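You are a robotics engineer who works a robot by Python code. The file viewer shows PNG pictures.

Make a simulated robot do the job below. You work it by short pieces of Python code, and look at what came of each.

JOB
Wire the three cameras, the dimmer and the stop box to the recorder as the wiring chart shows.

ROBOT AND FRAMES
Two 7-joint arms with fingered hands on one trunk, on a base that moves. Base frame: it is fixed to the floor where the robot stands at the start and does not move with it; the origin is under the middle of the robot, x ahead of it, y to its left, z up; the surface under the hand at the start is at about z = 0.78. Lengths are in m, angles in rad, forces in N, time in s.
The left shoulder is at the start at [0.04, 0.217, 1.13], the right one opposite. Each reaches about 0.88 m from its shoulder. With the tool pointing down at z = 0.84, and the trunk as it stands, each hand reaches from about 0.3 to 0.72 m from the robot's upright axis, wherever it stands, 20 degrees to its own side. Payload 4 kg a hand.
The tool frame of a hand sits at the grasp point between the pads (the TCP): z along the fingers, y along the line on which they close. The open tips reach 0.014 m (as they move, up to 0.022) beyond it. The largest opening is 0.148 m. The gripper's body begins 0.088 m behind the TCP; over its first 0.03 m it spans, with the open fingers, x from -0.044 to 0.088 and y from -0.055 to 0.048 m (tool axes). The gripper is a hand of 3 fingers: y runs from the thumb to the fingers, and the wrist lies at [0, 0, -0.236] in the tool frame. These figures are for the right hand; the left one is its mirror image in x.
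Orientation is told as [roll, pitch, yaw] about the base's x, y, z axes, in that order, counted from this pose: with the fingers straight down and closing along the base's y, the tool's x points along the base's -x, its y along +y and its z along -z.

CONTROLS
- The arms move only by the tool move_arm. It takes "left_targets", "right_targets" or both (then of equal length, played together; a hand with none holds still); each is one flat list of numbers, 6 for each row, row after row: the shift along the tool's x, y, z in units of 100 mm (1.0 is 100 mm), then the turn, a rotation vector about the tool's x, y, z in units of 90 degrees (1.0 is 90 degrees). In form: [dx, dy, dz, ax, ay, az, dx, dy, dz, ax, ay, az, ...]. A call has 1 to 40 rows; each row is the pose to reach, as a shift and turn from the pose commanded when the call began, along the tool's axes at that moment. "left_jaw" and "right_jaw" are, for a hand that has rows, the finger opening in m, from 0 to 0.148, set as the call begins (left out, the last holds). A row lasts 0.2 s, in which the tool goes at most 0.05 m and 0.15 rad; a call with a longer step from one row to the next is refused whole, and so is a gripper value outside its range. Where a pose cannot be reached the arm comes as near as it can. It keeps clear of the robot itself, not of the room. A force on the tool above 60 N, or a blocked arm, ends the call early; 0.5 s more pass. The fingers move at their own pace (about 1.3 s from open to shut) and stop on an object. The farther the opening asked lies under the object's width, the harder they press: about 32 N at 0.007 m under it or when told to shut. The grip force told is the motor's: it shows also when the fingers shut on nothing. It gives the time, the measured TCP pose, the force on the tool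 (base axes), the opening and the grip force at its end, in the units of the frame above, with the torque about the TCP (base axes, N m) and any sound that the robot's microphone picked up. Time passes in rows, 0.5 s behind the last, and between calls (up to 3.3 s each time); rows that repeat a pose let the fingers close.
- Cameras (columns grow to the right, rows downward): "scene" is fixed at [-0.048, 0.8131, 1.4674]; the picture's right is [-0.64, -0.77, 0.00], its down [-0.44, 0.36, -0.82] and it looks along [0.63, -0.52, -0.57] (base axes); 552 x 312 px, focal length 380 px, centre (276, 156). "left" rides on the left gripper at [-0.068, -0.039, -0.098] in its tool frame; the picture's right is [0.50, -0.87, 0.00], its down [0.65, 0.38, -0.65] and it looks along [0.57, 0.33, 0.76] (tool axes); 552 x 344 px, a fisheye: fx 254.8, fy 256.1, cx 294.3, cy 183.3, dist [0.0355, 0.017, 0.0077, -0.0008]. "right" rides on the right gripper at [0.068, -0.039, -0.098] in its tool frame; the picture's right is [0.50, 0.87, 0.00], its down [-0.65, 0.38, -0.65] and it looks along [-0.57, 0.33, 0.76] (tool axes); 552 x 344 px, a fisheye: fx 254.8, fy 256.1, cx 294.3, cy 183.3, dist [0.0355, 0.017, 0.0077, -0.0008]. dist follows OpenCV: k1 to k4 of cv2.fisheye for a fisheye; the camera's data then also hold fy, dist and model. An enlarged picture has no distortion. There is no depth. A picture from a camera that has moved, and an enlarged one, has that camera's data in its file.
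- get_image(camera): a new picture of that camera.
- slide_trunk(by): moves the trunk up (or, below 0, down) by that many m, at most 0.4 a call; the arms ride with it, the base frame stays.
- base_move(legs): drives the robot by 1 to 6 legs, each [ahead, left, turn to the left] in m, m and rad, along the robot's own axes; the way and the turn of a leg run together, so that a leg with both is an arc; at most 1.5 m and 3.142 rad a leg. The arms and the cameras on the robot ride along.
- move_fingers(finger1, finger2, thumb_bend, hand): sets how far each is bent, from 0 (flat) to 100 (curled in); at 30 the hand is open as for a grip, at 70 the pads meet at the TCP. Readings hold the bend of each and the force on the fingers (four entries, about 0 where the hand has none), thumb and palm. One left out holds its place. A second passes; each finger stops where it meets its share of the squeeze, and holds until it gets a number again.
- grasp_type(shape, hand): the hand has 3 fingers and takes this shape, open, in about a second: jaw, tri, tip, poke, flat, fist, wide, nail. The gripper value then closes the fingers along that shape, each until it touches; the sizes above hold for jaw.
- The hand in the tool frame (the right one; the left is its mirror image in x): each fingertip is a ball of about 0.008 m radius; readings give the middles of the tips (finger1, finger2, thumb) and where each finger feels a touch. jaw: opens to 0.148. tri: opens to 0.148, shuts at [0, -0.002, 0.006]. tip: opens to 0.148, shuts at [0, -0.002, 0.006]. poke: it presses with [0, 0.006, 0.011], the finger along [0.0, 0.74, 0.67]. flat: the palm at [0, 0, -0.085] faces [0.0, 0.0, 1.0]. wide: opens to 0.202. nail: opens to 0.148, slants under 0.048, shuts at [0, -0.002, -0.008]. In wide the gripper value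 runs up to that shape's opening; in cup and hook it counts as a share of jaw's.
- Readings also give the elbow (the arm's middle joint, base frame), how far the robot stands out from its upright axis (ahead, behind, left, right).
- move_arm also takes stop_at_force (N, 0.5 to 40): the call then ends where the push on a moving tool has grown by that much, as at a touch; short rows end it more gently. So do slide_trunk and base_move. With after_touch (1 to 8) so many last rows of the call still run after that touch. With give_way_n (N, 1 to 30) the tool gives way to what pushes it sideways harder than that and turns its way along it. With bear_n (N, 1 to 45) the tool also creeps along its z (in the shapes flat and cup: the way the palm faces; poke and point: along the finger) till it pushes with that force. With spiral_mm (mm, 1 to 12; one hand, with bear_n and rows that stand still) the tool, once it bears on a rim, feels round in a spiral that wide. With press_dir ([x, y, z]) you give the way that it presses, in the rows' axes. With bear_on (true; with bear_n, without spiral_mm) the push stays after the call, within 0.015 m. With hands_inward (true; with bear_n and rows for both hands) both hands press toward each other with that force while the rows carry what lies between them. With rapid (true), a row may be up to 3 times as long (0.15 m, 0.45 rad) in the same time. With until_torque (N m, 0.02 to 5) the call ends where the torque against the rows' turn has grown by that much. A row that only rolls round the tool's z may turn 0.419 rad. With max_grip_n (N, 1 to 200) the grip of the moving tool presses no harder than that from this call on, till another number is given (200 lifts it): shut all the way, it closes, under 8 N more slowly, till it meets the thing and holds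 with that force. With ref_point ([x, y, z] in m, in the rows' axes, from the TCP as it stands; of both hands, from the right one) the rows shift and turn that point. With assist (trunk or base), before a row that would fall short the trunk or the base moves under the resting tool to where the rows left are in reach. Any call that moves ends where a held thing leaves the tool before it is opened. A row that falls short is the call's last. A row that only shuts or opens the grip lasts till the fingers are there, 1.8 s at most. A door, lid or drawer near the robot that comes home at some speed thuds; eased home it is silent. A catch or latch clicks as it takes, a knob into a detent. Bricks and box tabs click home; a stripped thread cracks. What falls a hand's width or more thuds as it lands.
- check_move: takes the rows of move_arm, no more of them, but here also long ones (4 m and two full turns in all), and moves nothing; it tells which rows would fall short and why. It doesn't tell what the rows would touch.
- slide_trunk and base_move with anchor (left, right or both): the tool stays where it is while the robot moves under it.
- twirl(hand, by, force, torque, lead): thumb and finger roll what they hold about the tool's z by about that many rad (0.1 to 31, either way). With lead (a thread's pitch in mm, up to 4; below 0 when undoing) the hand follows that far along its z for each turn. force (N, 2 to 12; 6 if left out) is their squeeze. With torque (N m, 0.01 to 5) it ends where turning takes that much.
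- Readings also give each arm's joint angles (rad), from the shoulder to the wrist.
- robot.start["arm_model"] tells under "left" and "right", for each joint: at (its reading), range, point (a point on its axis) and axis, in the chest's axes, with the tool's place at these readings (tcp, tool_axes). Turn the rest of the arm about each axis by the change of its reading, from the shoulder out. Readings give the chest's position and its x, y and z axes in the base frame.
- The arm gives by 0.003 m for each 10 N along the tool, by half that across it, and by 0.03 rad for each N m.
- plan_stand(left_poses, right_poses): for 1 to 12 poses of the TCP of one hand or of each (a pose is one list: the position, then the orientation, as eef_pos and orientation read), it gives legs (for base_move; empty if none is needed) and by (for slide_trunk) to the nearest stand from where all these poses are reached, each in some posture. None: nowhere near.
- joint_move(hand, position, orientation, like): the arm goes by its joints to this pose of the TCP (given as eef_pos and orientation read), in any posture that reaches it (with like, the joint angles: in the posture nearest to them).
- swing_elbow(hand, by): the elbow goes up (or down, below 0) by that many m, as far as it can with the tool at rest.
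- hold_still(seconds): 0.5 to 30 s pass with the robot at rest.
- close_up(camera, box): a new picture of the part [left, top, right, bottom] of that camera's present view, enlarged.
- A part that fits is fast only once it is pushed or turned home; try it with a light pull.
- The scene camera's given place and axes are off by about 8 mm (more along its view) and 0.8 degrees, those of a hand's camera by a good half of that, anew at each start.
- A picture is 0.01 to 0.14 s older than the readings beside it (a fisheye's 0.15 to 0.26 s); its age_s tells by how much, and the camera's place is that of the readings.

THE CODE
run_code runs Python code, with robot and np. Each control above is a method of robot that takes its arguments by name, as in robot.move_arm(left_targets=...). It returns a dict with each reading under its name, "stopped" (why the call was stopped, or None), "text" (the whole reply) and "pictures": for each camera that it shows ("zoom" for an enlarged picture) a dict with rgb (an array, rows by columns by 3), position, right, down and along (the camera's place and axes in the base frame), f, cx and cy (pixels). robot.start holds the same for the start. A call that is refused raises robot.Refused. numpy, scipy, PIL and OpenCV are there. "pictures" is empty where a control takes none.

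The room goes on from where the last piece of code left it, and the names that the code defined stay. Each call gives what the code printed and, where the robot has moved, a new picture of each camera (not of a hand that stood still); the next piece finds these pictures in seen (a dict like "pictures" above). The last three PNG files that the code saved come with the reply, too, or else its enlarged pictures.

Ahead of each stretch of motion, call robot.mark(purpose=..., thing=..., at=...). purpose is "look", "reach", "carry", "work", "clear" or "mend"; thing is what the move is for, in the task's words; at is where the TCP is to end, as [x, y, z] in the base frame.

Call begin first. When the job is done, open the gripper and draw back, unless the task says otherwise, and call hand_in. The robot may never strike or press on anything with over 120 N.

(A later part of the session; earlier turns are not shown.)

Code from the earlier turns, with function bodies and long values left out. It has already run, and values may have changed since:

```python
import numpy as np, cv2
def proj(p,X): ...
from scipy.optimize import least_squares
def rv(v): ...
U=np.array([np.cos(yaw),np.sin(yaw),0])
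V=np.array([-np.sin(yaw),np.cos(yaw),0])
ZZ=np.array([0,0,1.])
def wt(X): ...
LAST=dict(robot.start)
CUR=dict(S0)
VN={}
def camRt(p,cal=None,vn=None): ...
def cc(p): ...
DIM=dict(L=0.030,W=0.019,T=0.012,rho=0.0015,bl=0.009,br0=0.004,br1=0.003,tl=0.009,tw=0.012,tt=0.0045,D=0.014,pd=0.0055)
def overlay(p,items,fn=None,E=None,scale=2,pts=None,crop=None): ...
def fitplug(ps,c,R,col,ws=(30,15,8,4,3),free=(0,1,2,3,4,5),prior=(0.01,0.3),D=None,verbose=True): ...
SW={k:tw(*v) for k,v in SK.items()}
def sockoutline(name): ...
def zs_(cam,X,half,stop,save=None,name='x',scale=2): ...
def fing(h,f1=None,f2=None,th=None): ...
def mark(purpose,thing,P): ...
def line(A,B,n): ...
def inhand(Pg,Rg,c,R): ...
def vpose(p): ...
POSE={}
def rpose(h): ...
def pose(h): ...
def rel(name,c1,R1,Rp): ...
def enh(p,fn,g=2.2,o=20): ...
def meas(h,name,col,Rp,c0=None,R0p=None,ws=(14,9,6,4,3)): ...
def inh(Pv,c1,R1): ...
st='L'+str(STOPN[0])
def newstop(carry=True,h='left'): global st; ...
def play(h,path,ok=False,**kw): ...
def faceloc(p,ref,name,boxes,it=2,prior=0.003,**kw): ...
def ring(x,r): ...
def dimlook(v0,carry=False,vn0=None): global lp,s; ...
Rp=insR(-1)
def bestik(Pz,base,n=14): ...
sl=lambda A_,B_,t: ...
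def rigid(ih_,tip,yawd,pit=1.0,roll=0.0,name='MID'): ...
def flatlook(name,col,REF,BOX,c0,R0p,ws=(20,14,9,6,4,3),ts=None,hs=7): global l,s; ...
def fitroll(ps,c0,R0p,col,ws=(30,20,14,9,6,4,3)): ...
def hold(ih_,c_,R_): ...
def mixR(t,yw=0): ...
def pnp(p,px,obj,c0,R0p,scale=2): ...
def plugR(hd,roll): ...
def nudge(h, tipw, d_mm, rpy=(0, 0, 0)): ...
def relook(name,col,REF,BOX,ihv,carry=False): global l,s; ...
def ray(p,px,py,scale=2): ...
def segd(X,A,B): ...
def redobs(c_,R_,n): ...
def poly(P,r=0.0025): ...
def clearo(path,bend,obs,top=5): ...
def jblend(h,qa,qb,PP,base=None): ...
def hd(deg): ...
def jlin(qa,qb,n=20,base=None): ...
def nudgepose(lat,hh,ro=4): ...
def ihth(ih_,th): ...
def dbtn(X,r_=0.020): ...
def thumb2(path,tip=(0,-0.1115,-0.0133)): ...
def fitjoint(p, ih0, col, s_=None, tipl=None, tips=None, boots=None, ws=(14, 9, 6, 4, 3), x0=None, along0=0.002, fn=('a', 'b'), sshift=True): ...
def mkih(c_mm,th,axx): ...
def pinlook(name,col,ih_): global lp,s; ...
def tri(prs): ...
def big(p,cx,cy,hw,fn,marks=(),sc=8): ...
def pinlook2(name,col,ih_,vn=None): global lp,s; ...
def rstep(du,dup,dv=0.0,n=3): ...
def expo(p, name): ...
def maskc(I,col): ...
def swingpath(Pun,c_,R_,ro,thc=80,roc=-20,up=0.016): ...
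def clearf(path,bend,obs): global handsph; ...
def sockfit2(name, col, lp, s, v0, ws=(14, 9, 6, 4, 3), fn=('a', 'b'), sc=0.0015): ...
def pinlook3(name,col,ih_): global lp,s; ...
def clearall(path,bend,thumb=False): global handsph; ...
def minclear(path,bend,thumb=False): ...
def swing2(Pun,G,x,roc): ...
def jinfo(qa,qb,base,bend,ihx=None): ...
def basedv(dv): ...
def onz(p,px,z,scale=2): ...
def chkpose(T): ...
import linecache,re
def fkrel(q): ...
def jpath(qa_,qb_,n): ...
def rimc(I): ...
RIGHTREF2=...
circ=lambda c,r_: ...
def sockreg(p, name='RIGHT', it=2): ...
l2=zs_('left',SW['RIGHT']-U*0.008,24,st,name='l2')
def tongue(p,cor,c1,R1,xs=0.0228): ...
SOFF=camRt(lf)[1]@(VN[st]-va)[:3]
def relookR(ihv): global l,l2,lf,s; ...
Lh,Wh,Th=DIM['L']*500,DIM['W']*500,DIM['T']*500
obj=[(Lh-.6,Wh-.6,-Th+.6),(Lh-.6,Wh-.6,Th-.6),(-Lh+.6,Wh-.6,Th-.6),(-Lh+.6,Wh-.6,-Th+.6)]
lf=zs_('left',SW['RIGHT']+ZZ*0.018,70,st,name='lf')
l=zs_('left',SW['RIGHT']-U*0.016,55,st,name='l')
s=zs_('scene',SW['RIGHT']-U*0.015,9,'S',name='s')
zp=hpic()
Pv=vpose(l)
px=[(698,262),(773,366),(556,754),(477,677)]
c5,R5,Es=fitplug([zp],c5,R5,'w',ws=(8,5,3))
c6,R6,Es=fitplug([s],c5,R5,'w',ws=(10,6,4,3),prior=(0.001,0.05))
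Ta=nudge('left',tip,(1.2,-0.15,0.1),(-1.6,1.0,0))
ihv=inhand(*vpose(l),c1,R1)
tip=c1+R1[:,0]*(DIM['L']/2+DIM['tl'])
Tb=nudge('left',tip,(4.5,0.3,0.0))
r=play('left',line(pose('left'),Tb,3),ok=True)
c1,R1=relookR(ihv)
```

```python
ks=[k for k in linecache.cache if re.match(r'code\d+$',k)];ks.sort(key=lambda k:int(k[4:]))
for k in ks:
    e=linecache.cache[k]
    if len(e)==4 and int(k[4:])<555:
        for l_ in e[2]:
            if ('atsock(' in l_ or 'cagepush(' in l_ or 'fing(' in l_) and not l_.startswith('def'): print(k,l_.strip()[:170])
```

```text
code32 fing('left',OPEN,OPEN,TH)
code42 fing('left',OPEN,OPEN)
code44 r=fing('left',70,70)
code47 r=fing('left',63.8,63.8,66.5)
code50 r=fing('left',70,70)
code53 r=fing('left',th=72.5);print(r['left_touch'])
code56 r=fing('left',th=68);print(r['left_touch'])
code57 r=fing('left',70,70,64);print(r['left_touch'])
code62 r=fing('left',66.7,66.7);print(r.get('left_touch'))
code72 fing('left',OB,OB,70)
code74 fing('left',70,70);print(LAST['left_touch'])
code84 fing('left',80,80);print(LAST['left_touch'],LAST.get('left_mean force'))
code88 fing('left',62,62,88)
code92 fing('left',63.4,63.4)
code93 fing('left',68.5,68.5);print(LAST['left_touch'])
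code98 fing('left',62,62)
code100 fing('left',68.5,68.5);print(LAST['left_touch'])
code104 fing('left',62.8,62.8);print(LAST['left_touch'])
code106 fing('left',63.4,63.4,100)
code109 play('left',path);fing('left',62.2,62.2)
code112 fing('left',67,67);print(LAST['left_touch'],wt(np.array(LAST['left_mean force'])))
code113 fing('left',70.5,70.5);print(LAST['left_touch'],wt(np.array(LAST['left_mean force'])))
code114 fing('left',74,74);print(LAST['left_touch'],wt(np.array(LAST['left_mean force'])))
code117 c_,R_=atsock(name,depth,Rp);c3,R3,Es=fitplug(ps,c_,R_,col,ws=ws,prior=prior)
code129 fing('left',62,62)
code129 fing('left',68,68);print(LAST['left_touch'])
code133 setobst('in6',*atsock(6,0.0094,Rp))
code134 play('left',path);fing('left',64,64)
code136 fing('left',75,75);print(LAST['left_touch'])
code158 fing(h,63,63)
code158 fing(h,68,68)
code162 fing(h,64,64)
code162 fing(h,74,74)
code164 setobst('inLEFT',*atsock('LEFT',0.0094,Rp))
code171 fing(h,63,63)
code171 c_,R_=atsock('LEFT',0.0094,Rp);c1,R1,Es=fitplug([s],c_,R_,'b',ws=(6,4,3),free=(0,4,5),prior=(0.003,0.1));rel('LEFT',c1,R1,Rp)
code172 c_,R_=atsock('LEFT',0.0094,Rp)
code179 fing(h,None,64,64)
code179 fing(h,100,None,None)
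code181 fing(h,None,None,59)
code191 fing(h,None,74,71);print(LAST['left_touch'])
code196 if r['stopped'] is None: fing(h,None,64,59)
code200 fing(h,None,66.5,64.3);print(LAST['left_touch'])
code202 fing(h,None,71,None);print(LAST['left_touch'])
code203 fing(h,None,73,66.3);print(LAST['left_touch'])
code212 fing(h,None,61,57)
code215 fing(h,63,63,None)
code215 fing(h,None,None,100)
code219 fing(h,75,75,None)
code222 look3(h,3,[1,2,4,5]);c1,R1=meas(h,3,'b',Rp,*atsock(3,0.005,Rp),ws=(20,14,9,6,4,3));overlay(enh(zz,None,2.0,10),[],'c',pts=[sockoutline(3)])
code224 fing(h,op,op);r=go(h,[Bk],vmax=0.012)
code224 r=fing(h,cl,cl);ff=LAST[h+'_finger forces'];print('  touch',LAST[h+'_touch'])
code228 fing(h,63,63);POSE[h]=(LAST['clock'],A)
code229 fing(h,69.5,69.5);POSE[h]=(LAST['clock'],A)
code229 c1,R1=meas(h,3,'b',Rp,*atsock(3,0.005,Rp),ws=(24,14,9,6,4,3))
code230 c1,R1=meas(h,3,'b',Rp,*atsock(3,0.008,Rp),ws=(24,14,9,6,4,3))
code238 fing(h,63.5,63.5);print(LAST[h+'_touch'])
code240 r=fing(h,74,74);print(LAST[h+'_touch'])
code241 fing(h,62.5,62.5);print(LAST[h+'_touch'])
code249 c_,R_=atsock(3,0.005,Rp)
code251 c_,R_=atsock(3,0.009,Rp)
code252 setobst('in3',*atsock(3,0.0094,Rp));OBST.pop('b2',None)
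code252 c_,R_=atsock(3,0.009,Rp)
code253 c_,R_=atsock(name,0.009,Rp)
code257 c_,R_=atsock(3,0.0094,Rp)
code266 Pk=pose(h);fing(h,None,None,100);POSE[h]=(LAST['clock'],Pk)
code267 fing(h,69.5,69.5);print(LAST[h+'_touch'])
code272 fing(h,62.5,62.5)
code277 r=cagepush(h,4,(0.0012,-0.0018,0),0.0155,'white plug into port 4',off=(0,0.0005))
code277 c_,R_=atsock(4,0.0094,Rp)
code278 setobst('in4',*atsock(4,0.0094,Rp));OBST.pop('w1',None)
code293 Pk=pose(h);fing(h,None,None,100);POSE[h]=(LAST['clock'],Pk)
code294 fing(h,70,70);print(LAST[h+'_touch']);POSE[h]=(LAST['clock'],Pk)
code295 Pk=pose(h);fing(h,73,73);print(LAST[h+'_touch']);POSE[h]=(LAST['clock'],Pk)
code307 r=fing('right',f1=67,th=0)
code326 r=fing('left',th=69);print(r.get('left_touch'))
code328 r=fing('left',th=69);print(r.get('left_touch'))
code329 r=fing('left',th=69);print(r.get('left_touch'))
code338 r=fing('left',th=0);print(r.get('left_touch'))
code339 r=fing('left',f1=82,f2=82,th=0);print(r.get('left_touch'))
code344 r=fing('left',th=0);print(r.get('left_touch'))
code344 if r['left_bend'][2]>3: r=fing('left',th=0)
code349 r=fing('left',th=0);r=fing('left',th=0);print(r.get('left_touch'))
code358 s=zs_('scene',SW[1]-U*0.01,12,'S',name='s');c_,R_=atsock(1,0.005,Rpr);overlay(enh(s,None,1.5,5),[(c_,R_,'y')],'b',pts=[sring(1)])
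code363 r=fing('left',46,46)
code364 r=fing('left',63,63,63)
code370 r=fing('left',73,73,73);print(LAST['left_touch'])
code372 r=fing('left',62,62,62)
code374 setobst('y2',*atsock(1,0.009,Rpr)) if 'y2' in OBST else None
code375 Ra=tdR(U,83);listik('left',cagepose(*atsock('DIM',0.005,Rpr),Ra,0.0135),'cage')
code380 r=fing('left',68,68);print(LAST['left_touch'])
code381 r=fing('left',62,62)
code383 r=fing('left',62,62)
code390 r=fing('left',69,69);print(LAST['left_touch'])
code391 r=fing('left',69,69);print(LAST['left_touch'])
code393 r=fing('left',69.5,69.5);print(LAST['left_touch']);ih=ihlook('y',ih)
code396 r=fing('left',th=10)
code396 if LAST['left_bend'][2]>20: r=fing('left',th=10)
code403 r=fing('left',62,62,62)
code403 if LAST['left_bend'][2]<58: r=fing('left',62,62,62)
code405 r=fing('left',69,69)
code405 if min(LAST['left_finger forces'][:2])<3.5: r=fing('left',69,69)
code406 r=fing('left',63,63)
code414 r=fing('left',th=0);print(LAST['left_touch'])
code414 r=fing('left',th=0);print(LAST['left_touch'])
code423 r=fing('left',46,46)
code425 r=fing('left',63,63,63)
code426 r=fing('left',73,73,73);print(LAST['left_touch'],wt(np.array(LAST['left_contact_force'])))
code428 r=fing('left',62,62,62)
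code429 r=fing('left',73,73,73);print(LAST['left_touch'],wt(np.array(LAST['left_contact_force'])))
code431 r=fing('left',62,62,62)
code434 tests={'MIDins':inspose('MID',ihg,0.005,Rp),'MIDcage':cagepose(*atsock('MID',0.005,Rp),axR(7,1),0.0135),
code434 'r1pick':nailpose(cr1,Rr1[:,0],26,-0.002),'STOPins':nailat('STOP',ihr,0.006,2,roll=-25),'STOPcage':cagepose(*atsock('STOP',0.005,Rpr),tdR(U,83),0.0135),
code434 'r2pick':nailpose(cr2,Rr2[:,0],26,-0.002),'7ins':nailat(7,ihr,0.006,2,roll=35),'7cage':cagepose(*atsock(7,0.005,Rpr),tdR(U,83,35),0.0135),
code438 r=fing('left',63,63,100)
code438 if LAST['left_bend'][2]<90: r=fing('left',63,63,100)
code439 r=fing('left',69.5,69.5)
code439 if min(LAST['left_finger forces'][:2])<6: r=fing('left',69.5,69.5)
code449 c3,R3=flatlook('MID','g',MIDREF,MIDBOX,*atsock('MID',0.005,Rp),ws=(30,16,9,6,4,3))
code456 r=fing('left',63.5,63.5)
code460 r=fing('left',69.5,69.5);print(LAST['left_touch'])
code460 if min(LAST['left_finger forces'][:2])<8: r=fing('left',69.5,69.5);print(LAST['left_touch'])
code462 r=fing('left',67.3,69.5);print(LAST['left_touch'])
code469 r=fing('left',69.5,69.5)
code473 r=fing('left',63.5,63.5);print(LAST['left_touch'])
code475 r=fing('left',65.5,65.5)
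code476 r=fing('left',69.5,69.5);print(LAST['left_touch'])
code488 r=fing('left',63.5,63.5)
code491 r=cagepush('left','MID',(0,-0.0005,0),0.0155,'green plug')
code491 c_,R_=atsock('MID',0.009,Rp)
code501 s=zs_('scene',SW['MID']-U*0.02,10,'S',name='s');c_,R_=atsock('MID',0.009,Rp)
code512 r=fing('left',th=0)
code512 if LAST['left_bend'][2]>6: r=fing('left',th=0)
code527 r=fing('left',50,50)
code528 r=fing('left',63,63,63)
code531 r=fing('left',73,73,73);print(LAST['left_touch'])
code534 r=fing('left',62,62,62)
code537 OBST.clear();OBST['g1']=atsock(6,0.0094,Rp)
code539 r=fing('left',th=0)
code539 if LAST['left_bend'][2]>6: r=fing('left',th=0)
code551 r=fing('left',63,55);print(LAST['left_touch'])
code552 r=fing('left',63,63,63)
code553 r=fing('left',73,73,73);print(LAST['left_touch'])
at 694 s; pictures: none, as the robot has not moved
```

```python
VN[st]=np.zeros(6);faceloc(lf,RIGHTREF2,'RIGHT',[(187,165,345,220),(348,128,425,220),(75,170,187,220)],it=3);VN[st][:3]+=camRt(lf)[1].T@SOFF
Pv=vpose(l)
c0=SW['RIGHT']+U*(0.003-DIM['L']/2-DIM['tl'])
c6,R6,Es=fitplug([s],c0,Rp,'w',ws=(10,6,4,3),prior=(0.001,0.05));print('scene only');rel('RIGHT',c6,R6,Rp)
c5,R5,Es=fitplug([l],c6,R6,'w',ws=(25,15,8,5,3),prior=(0.002,0.05));print('hand only');rel('RIGHT',c5,R5,Rp)
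c1,R1=meas('left','RIGHT','w',Rp,c5,R5,ws=(6,4,3))
ihv=inh(vpose(l),c1,R1)
```

```text
faceloc [-1.36  0.84 -0.71] res 2.3 [(0.91, 15.7, -11.7), (0.98, 12.0, -9.3), (0.87, 18.0, -12.1)]
  faceloc [-0.7  -0.89  0.83] res 1.1 [(0.95, 1.0, -0.1), (0.99, -0.3, 1.1), (0.99, 2.8, -0.3)]
  faceloc [-0.03 -0.04  0.02] res 0.8 [(0.95, -0.1, -0.1), (0.99, 0.0, 0.5), (0.99, 0.1, -0.4)]
  fit n [84] med px 0.56 sd(mm,deg) [0.41 0.84 0.52 1.   0.47 0.61]
scene only
tip - socket (u,v,z) mm [ 2.75 -0.05 -0.26]  roll/pitch/yaw deg [-3.8 -0.1  0.2]
  fit n [117] med px 0.35 sd(mm,deg) [0.11 0.34 0.29 1.4  0.38 0.46]
hand only
tip - socket (u,v,z) mm [ 3.95  0.88 -0.69]  roll/pitch/yaw deg [-2.3 -5.1 -0.4]
   slide -2.25 mm, scene med 2.10 px
   slide -0.51 mm, scene med 1.97 px
   slide -0.35 mm, scene med 1.98 px
  fit n [117, 77] med px 0.53 sd(mm,deg) [0.03 0.04 0.04 0.52 0.15 0.23]
tip - socket (u,v,z) mm [ 2.53 -1.59  1.57]  roll/pitch/yaw deg [-2.9 -5.  -0.2]
  vis [ 0.7007 -0.4096  0.8399] read [ 0.7025 -0.4077  0.8398]
  in hand mm [ 5.2 12.6  8.2] axis [-0.219 -0.619  0.754] thick [ 0.975 -0.115  0.189]
  touch in plug [array([ 7.7,  0.6, -6.3]), array([2.6, 2.3, 5.9]), None]
  in hand mm [ 5.2 12.6  8.2] axis [-0.219 -0.619  0.754] thick [ 0.975 -0.115  0.189]
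  touch [array([ 7.7,  0.6, -6.3]), array([2.6, 2.3, 5.9]), None] tips [array([  3.7,   7.1, -11.5]), array([0.8, 2.7, 7.9]), array([-44.1,  17.5, -15.6])]
at 694 s; pictures: a.png, b.png
```

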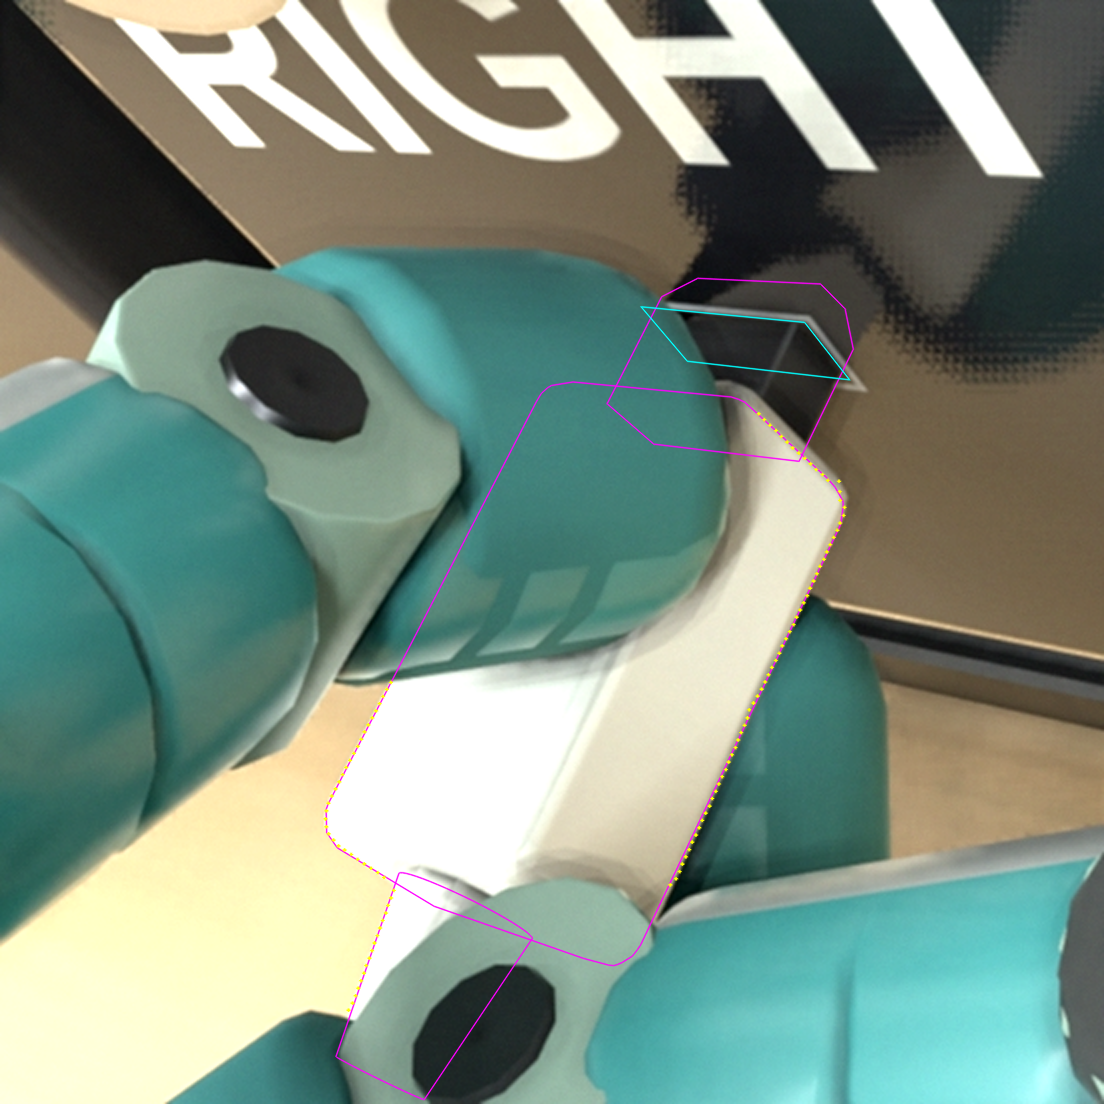

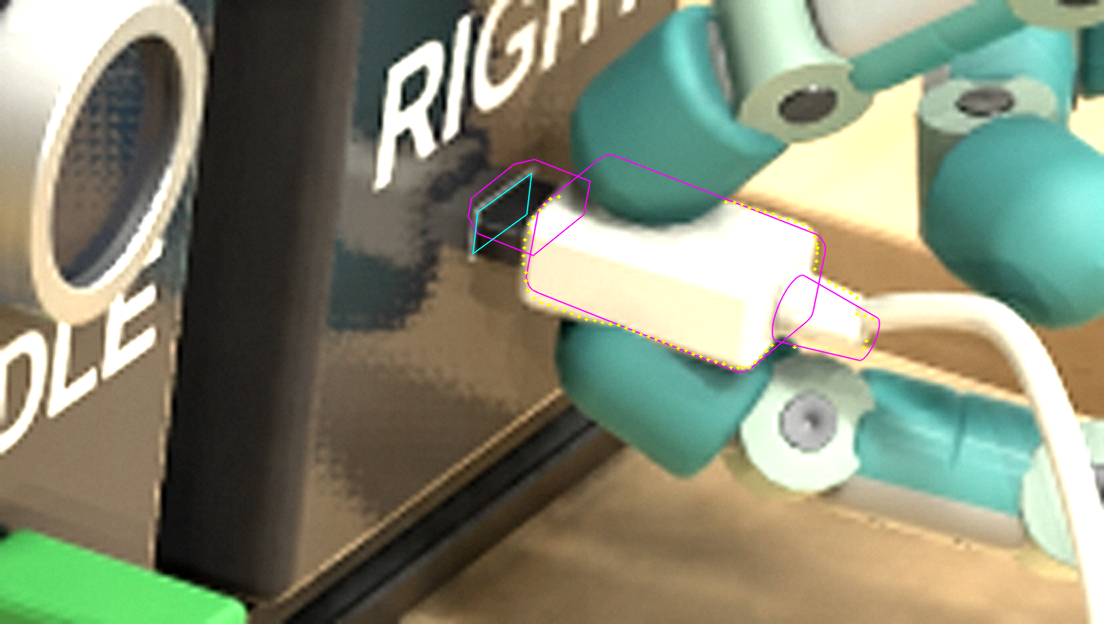

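```python
mark('work','white plug',rpose('left')[0])
Pk=pose('left')
r=fing('left',72.5,68.5);POSE['left']=(LAST['clock'],Pk)
print(r.get('heard'),r.get('left_touch'))
RB3=[(187,165,345,220),(348,128,425,220),(75,170,187,220)]
def lookS(c0,R0p):
    global l,s,lf,l2
    newstop(False,'left');lf=zs_('left',SW['RIGHT']+ZZ*0.018,70,st,name='lf');faceloc(lf,RIGHTREF2,'RIGHT',RB3,it=3)
    o,C=camRt(lf);VN[st][:3]+=C.T@SOFF
    l=zs_('left',SW['RIGHT']-U*0.02,60,st,name='l');s=zs_('scene',SW['RIGHT']-U*0.015,9,'S',name='s');s['stop']='SR'
    c6,R6,Es=fitplug([s],c0,R0p,'w',ws=(16,10,6,4,3),prior=(0.001,0.08));print('scene only');rel('RIGHT',c6,R6,Rp)
    overlay(enh(s,None,1.3,5),[(c6,R6,'w')],'b',Es[0],pts=[sockoutline('RIGHT')])
    c5,R5,Es=fitplug([l],c6,R6,'w',ws=(25,15,8,5,3),prior=(0.002,0.05));print('hand only');rel('RIGHT',c5,R5,Rp)
    overlay(enh(l,None,1.3,5),[(c5,R5,'w')],'a',Es[0],pts=[sockoutline('RIGHT')])
    return (c6,R6),(c5,R5)
fs,fh=lookS(c6,Rp)
```

```text
t 695.1 stopped None | uvz [ 0.703  -0.4068  0.8424] F(uvz) [-1.6  1.5  4.2] T [ 0.06 -0.05  0.03] w 0.0392 gf 8.4
   q [0.873, 0.29, -1.162, 1.323, 0.302, -2.276, -2.278] elb [ 0.381 -0.311  0.904] bend [71.0, 67.0, 100.0] ff [10.1, 7.1, 0.0, 0.0, 0.0, 0.1] tips [[-0.0058, -0.0024, 0.0047], [0.0133, 0.0043, 0.0067], [-0.0002, 0.0277, -0.0405]]
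None [[-0.002, 0.0015, 0.0121], [0.0109, 0.0035, 0.0063], None]
  faceloc [-0.86  0.88  2.18] res 0.8 [(0.91, 11.1, 5.3), (0.99, 9.6, 6.7), (0.99, 13.4, 5.7)]
  faceloc [-0.   -0.01  0.01] res 0.4 [(0.91, -0.2, -0.3), (0.99, 0.1, 0.3), (0.99, 0.0, 0.0)]
  faceloc [-0. -0. -0.] res 0.4 [(0.91, -0.2, -0.3), (0.99, 0.1, 0.3), (0.99, 0.1, 0.0)]
  fit n [82] med px 0.80 sd(mm,deg) [0.72 1.   0.58 0.93 0.43 0.57]
scene only
tip - socket (u,v,z) mm [ 2.91 -4.39 -3.93]  roll/pitch/yaw deg [ -3.    0.5 -10.5]
  fit n [66] med px 1.25 sd(mm,deg) [0.22 0.92 0.29 0.59 0.59 1.55]
hand only
tip - socket (u,v,z) mm [ 2.01 -8.46 -3.1 ]  roll/pitch/yaw deg [-26.1   3.6 -10.6]
at 696 s; pictures: scene, b.png, a.png
```

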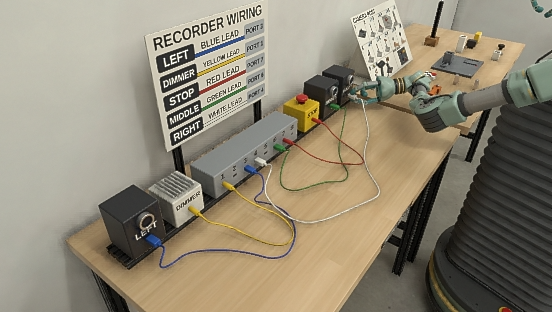

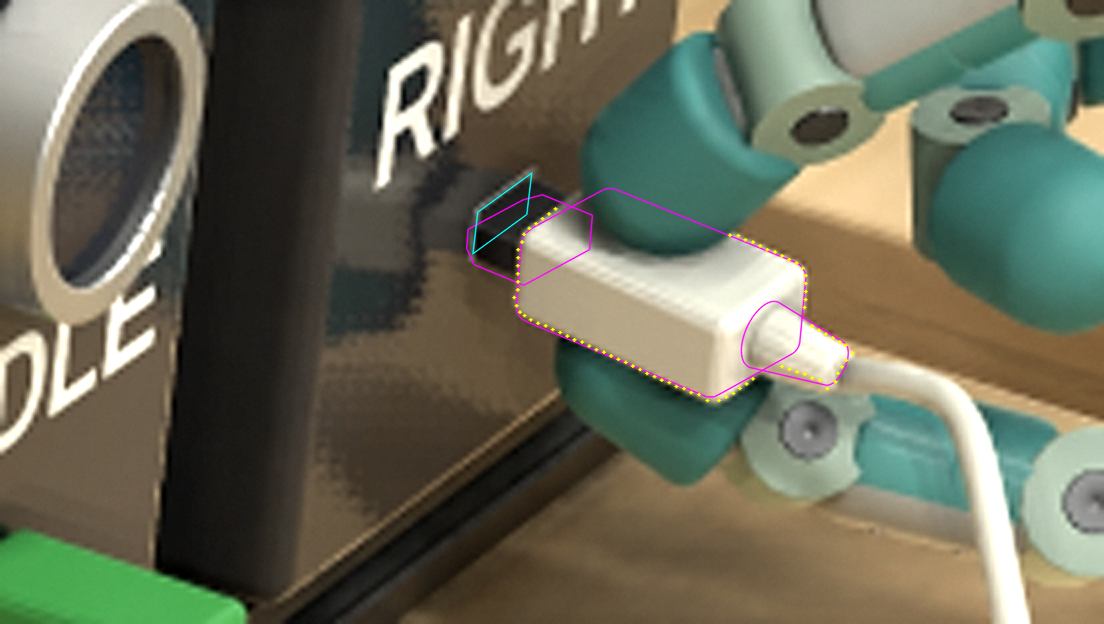

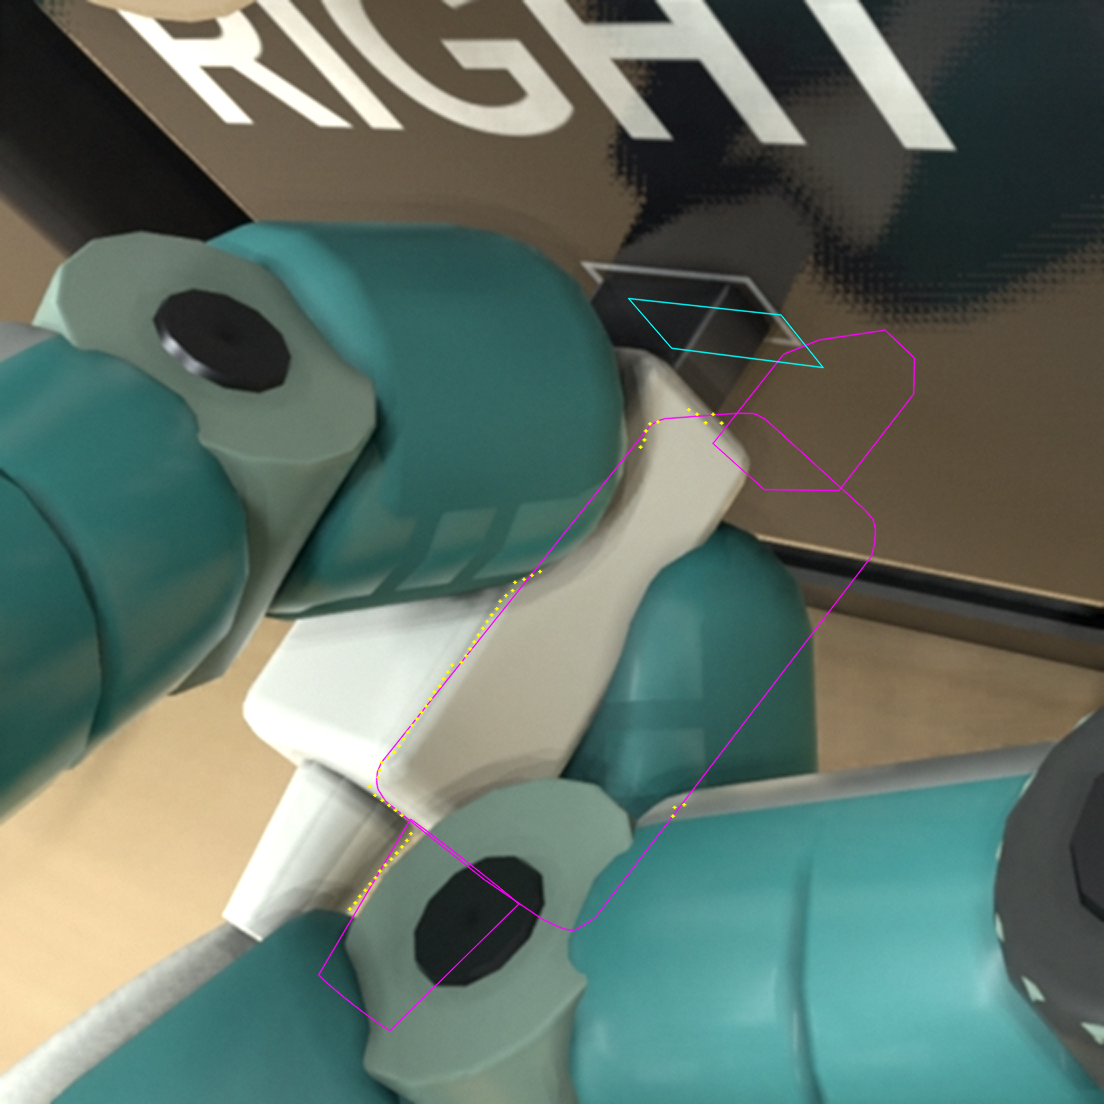

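```python
def pics():
    global l,s,lf,zp
    newstop(False,'left');lf=zs_('left',SW['RIGHT']+ZZ*0.018,70,st,name='lf');faceloc(lf,RIGHTREF2,'RIGHT',RB3,it=3)
    o,C=camRt(lf);VN[st][:3]+=C.T@SOFF
    l=zs_('left',SW['RIGHT']-U*0.02,60,st,name='l');s=zs_('scene',SW['RIGHT']-U*0.015,9,'S',name='s');s['stop']='SR'
    overlay(enh(l,None,1.3,5),[],'a',pts=[sockoutline('RIGHT')]);overlay(enh(s,None,1.3,5),[],'b',pts=[sockoutline('RIGHT')])
pics()
g=robot.get_image(camera='left');print({k:v for k,v in g.items() if k!='pictures'})
print(wt(vpose(l)[0]),l.get('age_s'),s.get('age_s'))
```

```text
faceloc [-0.69  2.23 -0.66] res 1.7 [(0.96, 17.2, -7.5), (0.98, 15.1, -5.8), (0.95, 18.0, -7.9)]
  faceloc [-0.41 -0.52  0.5 ] res 1.0 [(0.97, 0.7, -0.1), (0.99, -0.2, 0.9), (0.99, 1.6, -0.3)]
  faceloc [-0.02 -0.03  0.01] res 0.8 [(0.97, 0.0, -0.1), (0.99, -0.0, 0.6), (0.99, -0.0, -0.5)]
{'stopped': None, 'text': 'taken', 'taken': ''}
[ 0.7019 -0.4069  0.8377] 0.215 0.053
at 696 s; pictures: a.png, b.png
```

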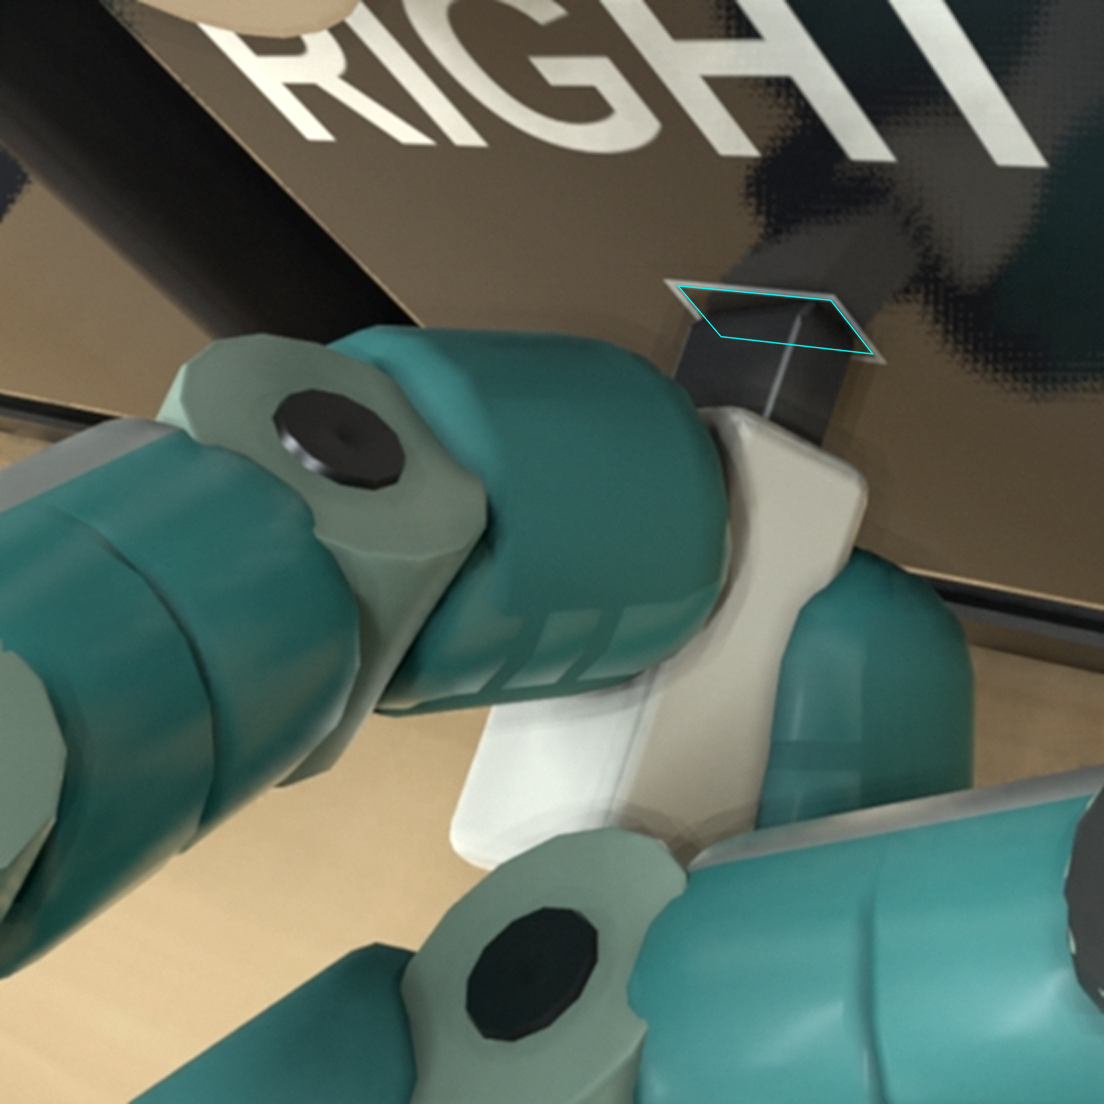

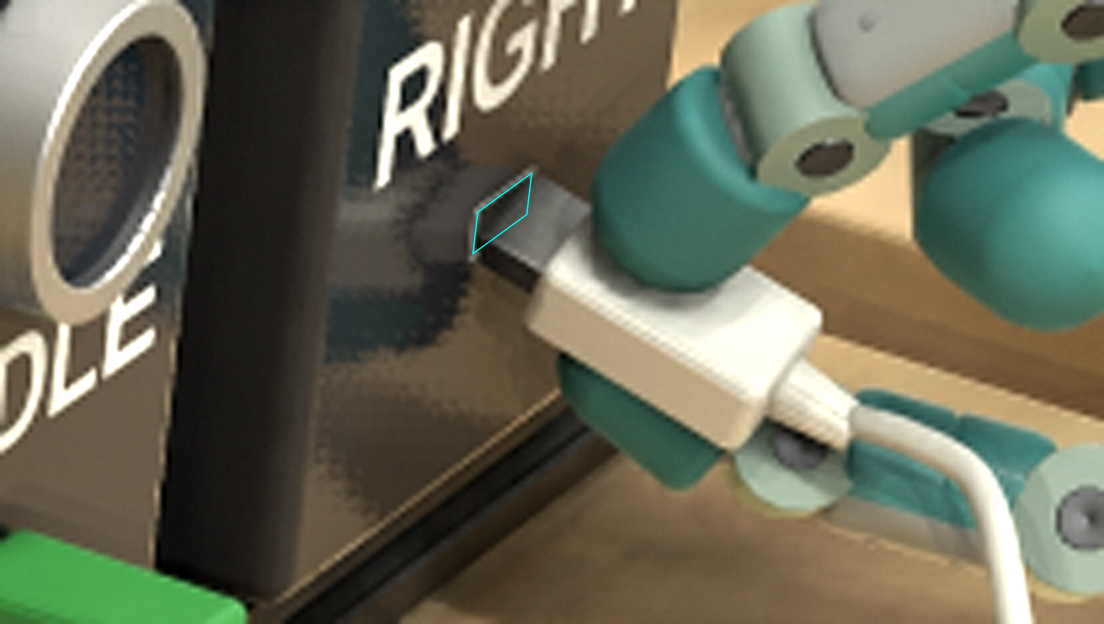

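```python
lo,so=l,s
pics()
print(np.abs(l['rgb'].astype(float)-lo['rgb']).mean(),np.abs(s['rgb'].astype(float)-so['rgb']).mean())
Pv=vpose(l)
# corners: front-top-right, front-bottom-right (hand); scene: front-top-left, front-bottom-left, rear-top-left, rear-bottom-left, rear-top-right
e=0.6
def multi(obs,c0,R0p):
    def f(v):
        R_=R0p@rv(v[3:]);c_=c0+v[:3]*0.01;rs=[]
        for p,q,ob,w in obs:
            uv=proj(cc(p),c_+R_@(np.array(ob)*1e-3))[0];rs+=list(((uv+0.5)*2-0.5-np.array(q))/w)
        return np.r_[rs,v[3:]*0.5]
    r_=least_squares(f,np.zeros(6));print('  res',r_.fun[:-3].round(1));return c0+r_.x[:3]*0.01,R0p@rv(r_.x[3:])
print(wt(Rp[:,1]),wt(Rp[:,2]))
sy,sz=np.sign(Rp[:,1]@V),np.sign(Rp[2,2])
cn=lambda fx,left,top:(fx*(Lh-e),left*sy*(Wh-e),top*sz*(Th-e))
ob=[(l,(742,418),cn(1,-1,1),4),(l,(862,484),cn(1,-1,-1),4),(l,(458,845),cn(-1,1,1),6),(s,(548,272),cn(1,1,1),2),(s,(530,322),cn(1,1,-1),2),(s,(752,392),cn(-1,1,1),2),(s,(735,447),cn(-1,1,-1),2),(s,(818,316),cn(-1,-1,1),2)]
c7,R7=multi(ob,c0,Rp)
c7,R7,Es=fitplug([l,s],c7,R7,'w',ws=(6,4,3),prior=(0.001,0.03));rel('RIGHT',c7,R7,Rp)
overlay(enh(l,None,1.3,5),[(c7,R7,'w')],'a',Es[0],pts=[sockoutline('RIGHT')]);overlay(enh(s,None,1.3,5),[(c7,R7,'w')],'b',Es[1],pts=[sockoutline('RIGHT')])
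ihv=inh(Pv,c7,R7)
rr=robot.check_move(left_targets=[0.]*6);print(rr['text'])
```

```text
faceloc [-0.69  2.23 -0.66] res 1.7 [(0.96, 17.2, -7.5), (0.99, 15.1, -5.8), (0.95, 18.0, -7.9)]
  faceloc [-0.41 -0.52  0.5 ] res 1.0 [(0.97, 0.7, -0.1), (0.99, -0.2, 0.9), (0.99, 1.6, -0.3)]
  faceloc [-0.02 -0.03  0.02] res 0.8 [(0.97, 0.0, -0.1), (0.99, -0.0, 0.6), (0.99, -0.0, -0.5)]
1.2080051459777357 0.8054394277220365
[ 0. -1.  0.] [ 0.  0. -1.]
  res [-3.7  2.9  2.7  1.8  1.3  4.5 -3.2 -3.7 -3.7  1.8 -0.1 -1.  -1.8  1.7  3.1 -3.5]
  fit n [35, 65] med px 0.65 sd(mm,deg) [0.07 0.06 0.08 1.15 0.2  0.19]
tip - socket (u,v,z) mm [1.35 1.33 0.01]  roll/pitch/yaw deg [-23.1 -17.2   0.3]
  in hand mm [ 9.7 12.3  7. ] axis [-0.418 -0.538  0.732] thick [ 0.856 -0.502  0.12 ]
  touch [array([14.4,  7.4, -4. ]), array([3.7, 6.1, 5.3]), None] tips [array([12.7, 16.2, -6.2]), array([2.6, 4.5, 7.1]), array([-38.9,  24.5, -21.9])]
every row is in reach
left fingertips at the last pose, as now bent (base frame): [[0.772, -0.223, 0.84], [0.777, -0.226, 0.822], [0.733, -0.244, 0.846]]
at 696 s; pictures: scene, left, a.png, b.png
```

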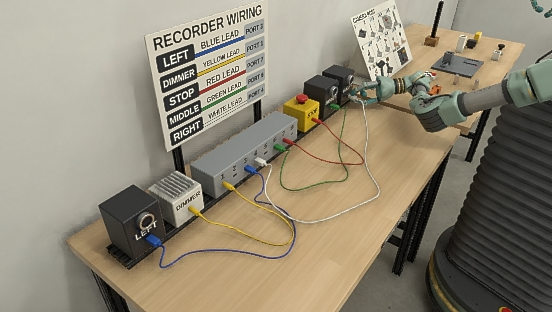

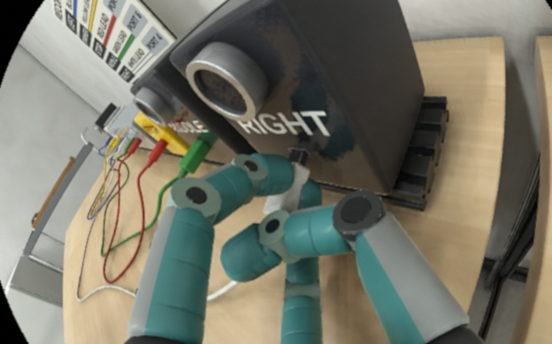

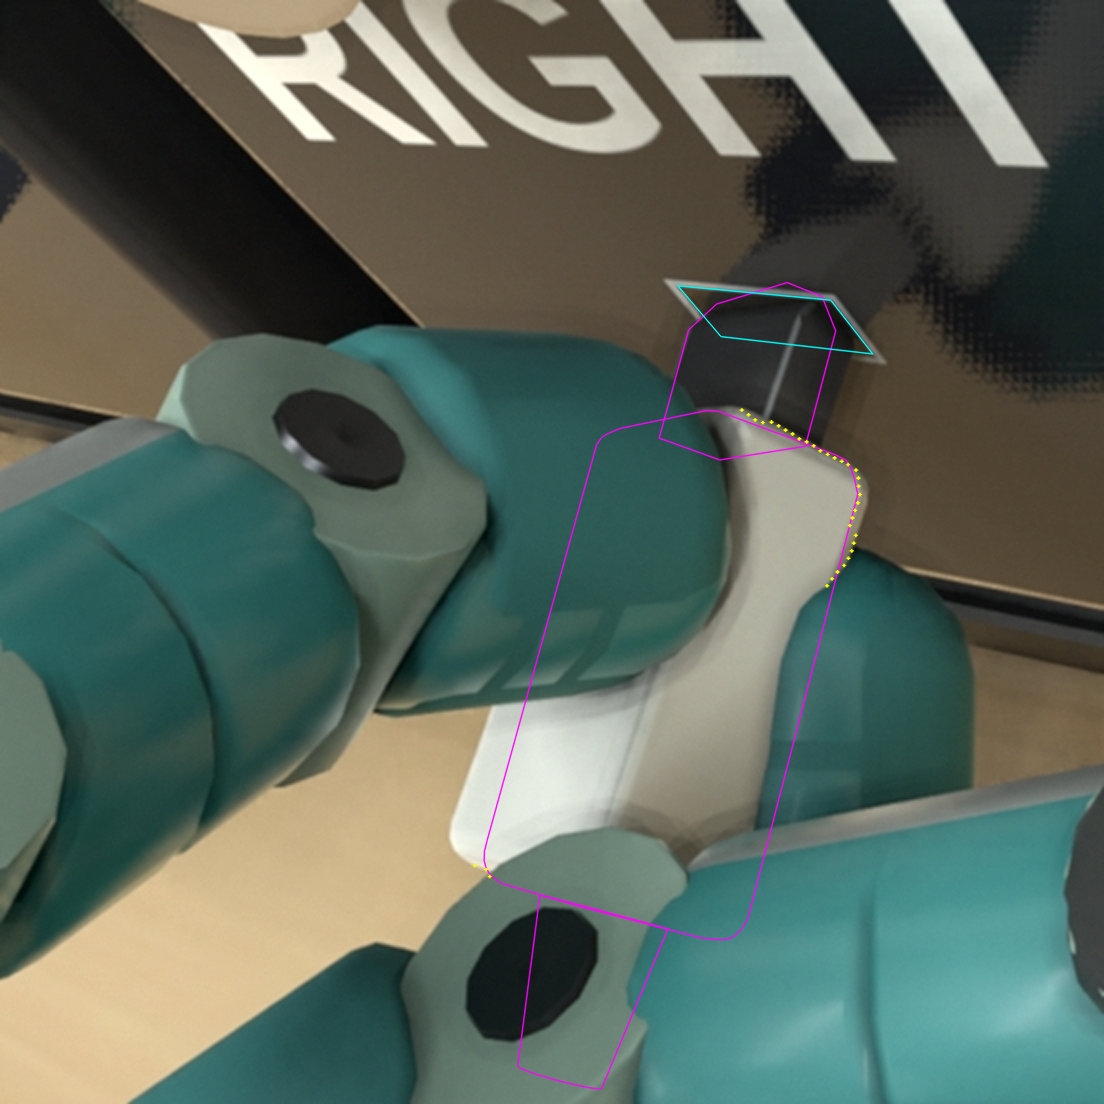

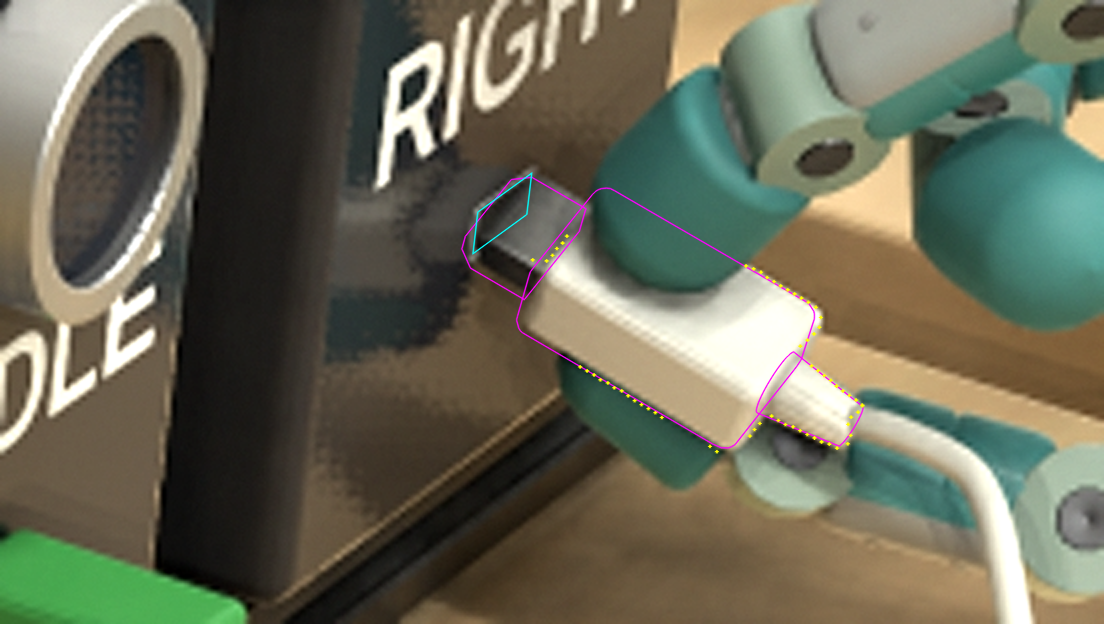

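```python
Pv=vpose(l);Pr=rpose('left')
tipsb=np.array([[0.772,-0.223,0.84],[0.777,-0.226,0.822],[0.733,-0.244,0.846]])
print('tips in tool',[(Pr[1].T@(t-Pr[0])*1000).round(1) for t in tipsb])
obs_=[o_ for o_ in ob if o_[0].get('cam')=='scene']
c8,R8=multi([(s,)+o_[1:] for o_ in obs_]+[(l,(742,418),cn(1,-1,1),10),(l,(862,484),cn(1,-1,-1),10)],c7,R7)
c8,R8,Es=fitplug([s],c8,R8,'w',ws=(6,4,3),prior=(0.0005,0.05));rel('RIGHT',c8,R8,Rp)
overlay(enh(s,None,1.3,5),[(c8,R8,'w')],'b',Es[0],pts=[sockoutline('RIGHT')])
c9,R9=multi([(l,(742,418),cn(1,-1,1),2),(l,(862,484),cn(1,-1,-1),2),(l,(458,845),cn(-1,1,1),3),(l,(802,312),(Lh+7.1,-sy*5.8,sz*2.25),3),(l,(692,325),(Lh+7.1,sy*5.8,sz*2.25),4)]+[(s,o_[1],o_[2],10) for o_ in obs_],c7,R7);rel('RIGHT',c9,R9,Rp)
overlay(enh(l,None,1.3,5),[(c9,R9,'w')],'a',pts=[sockoutline('RIGHT')])
for c_,R_ in((c8,R8),(c9,R9)):
    i_=inhand(*Pv,c_,R_);print((i_[0]*1000).round(1),i_[1].T.round(2).tolist(),[(i_[1].T@(Pr[1].T@(t-Pr[0])-i_[0])*1000).round(1) for t in tipsb[:2]])
```

```text
tips in tool [array([ 2.2, 10.4,  3.2]), array([19.7,  4.2,  6.6]), array([  2.7,  28.4, -37.7])]
  res [-2.2 -2.5 -2.4  1.1  0.6  1.5 -0.9  2.4  4.3 -3.  -1.4  1.3  1.8  0.5]
  fit n [67] med px 0.52 sd(mm,deg) [0.2  0.51 0.67 3.3  1.07 0.82]
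tip - socket (u,v,z) mm [ 0.94 -0.37 -0.62]  roll/pitch/yaw deg [-20.7 -16.6  -1.2]
  res [-1.  -0.3  4.7 -0.8 -2.3  1.  -2.1  1.9 -1.7 -0.4 -1.9 -0.9 -2.3  0.8 -1.  -0.9 -1.7  0.3 -0.8 -0.5]
tip - socket (u,v,z) mm [ 1.92  1.54 -0.85]  roll/pitch/yaw deg [-11.4 -15.    0.4]
[10.3 11.8  6.2] [[-0.41, -0.57, 0.71], [-0.26, -0.68, -0.69], [0.87, -0.47, 0.13]] [array([ 2.1,  5.1, -6.9]), array([ 0.8,  2.4, 11.8])]
[ 9.7 12.8  7.9] [[-0.39, -0.57, 0.73], [-0.11, -0.75, -0.65], [0.92, -0.33, 0.22]] [array([ 0.9,  5.7, -7.1]), array([ 0.1,  6.1, 11.8])]
at 696 s; pictures: b.png, a.png
```

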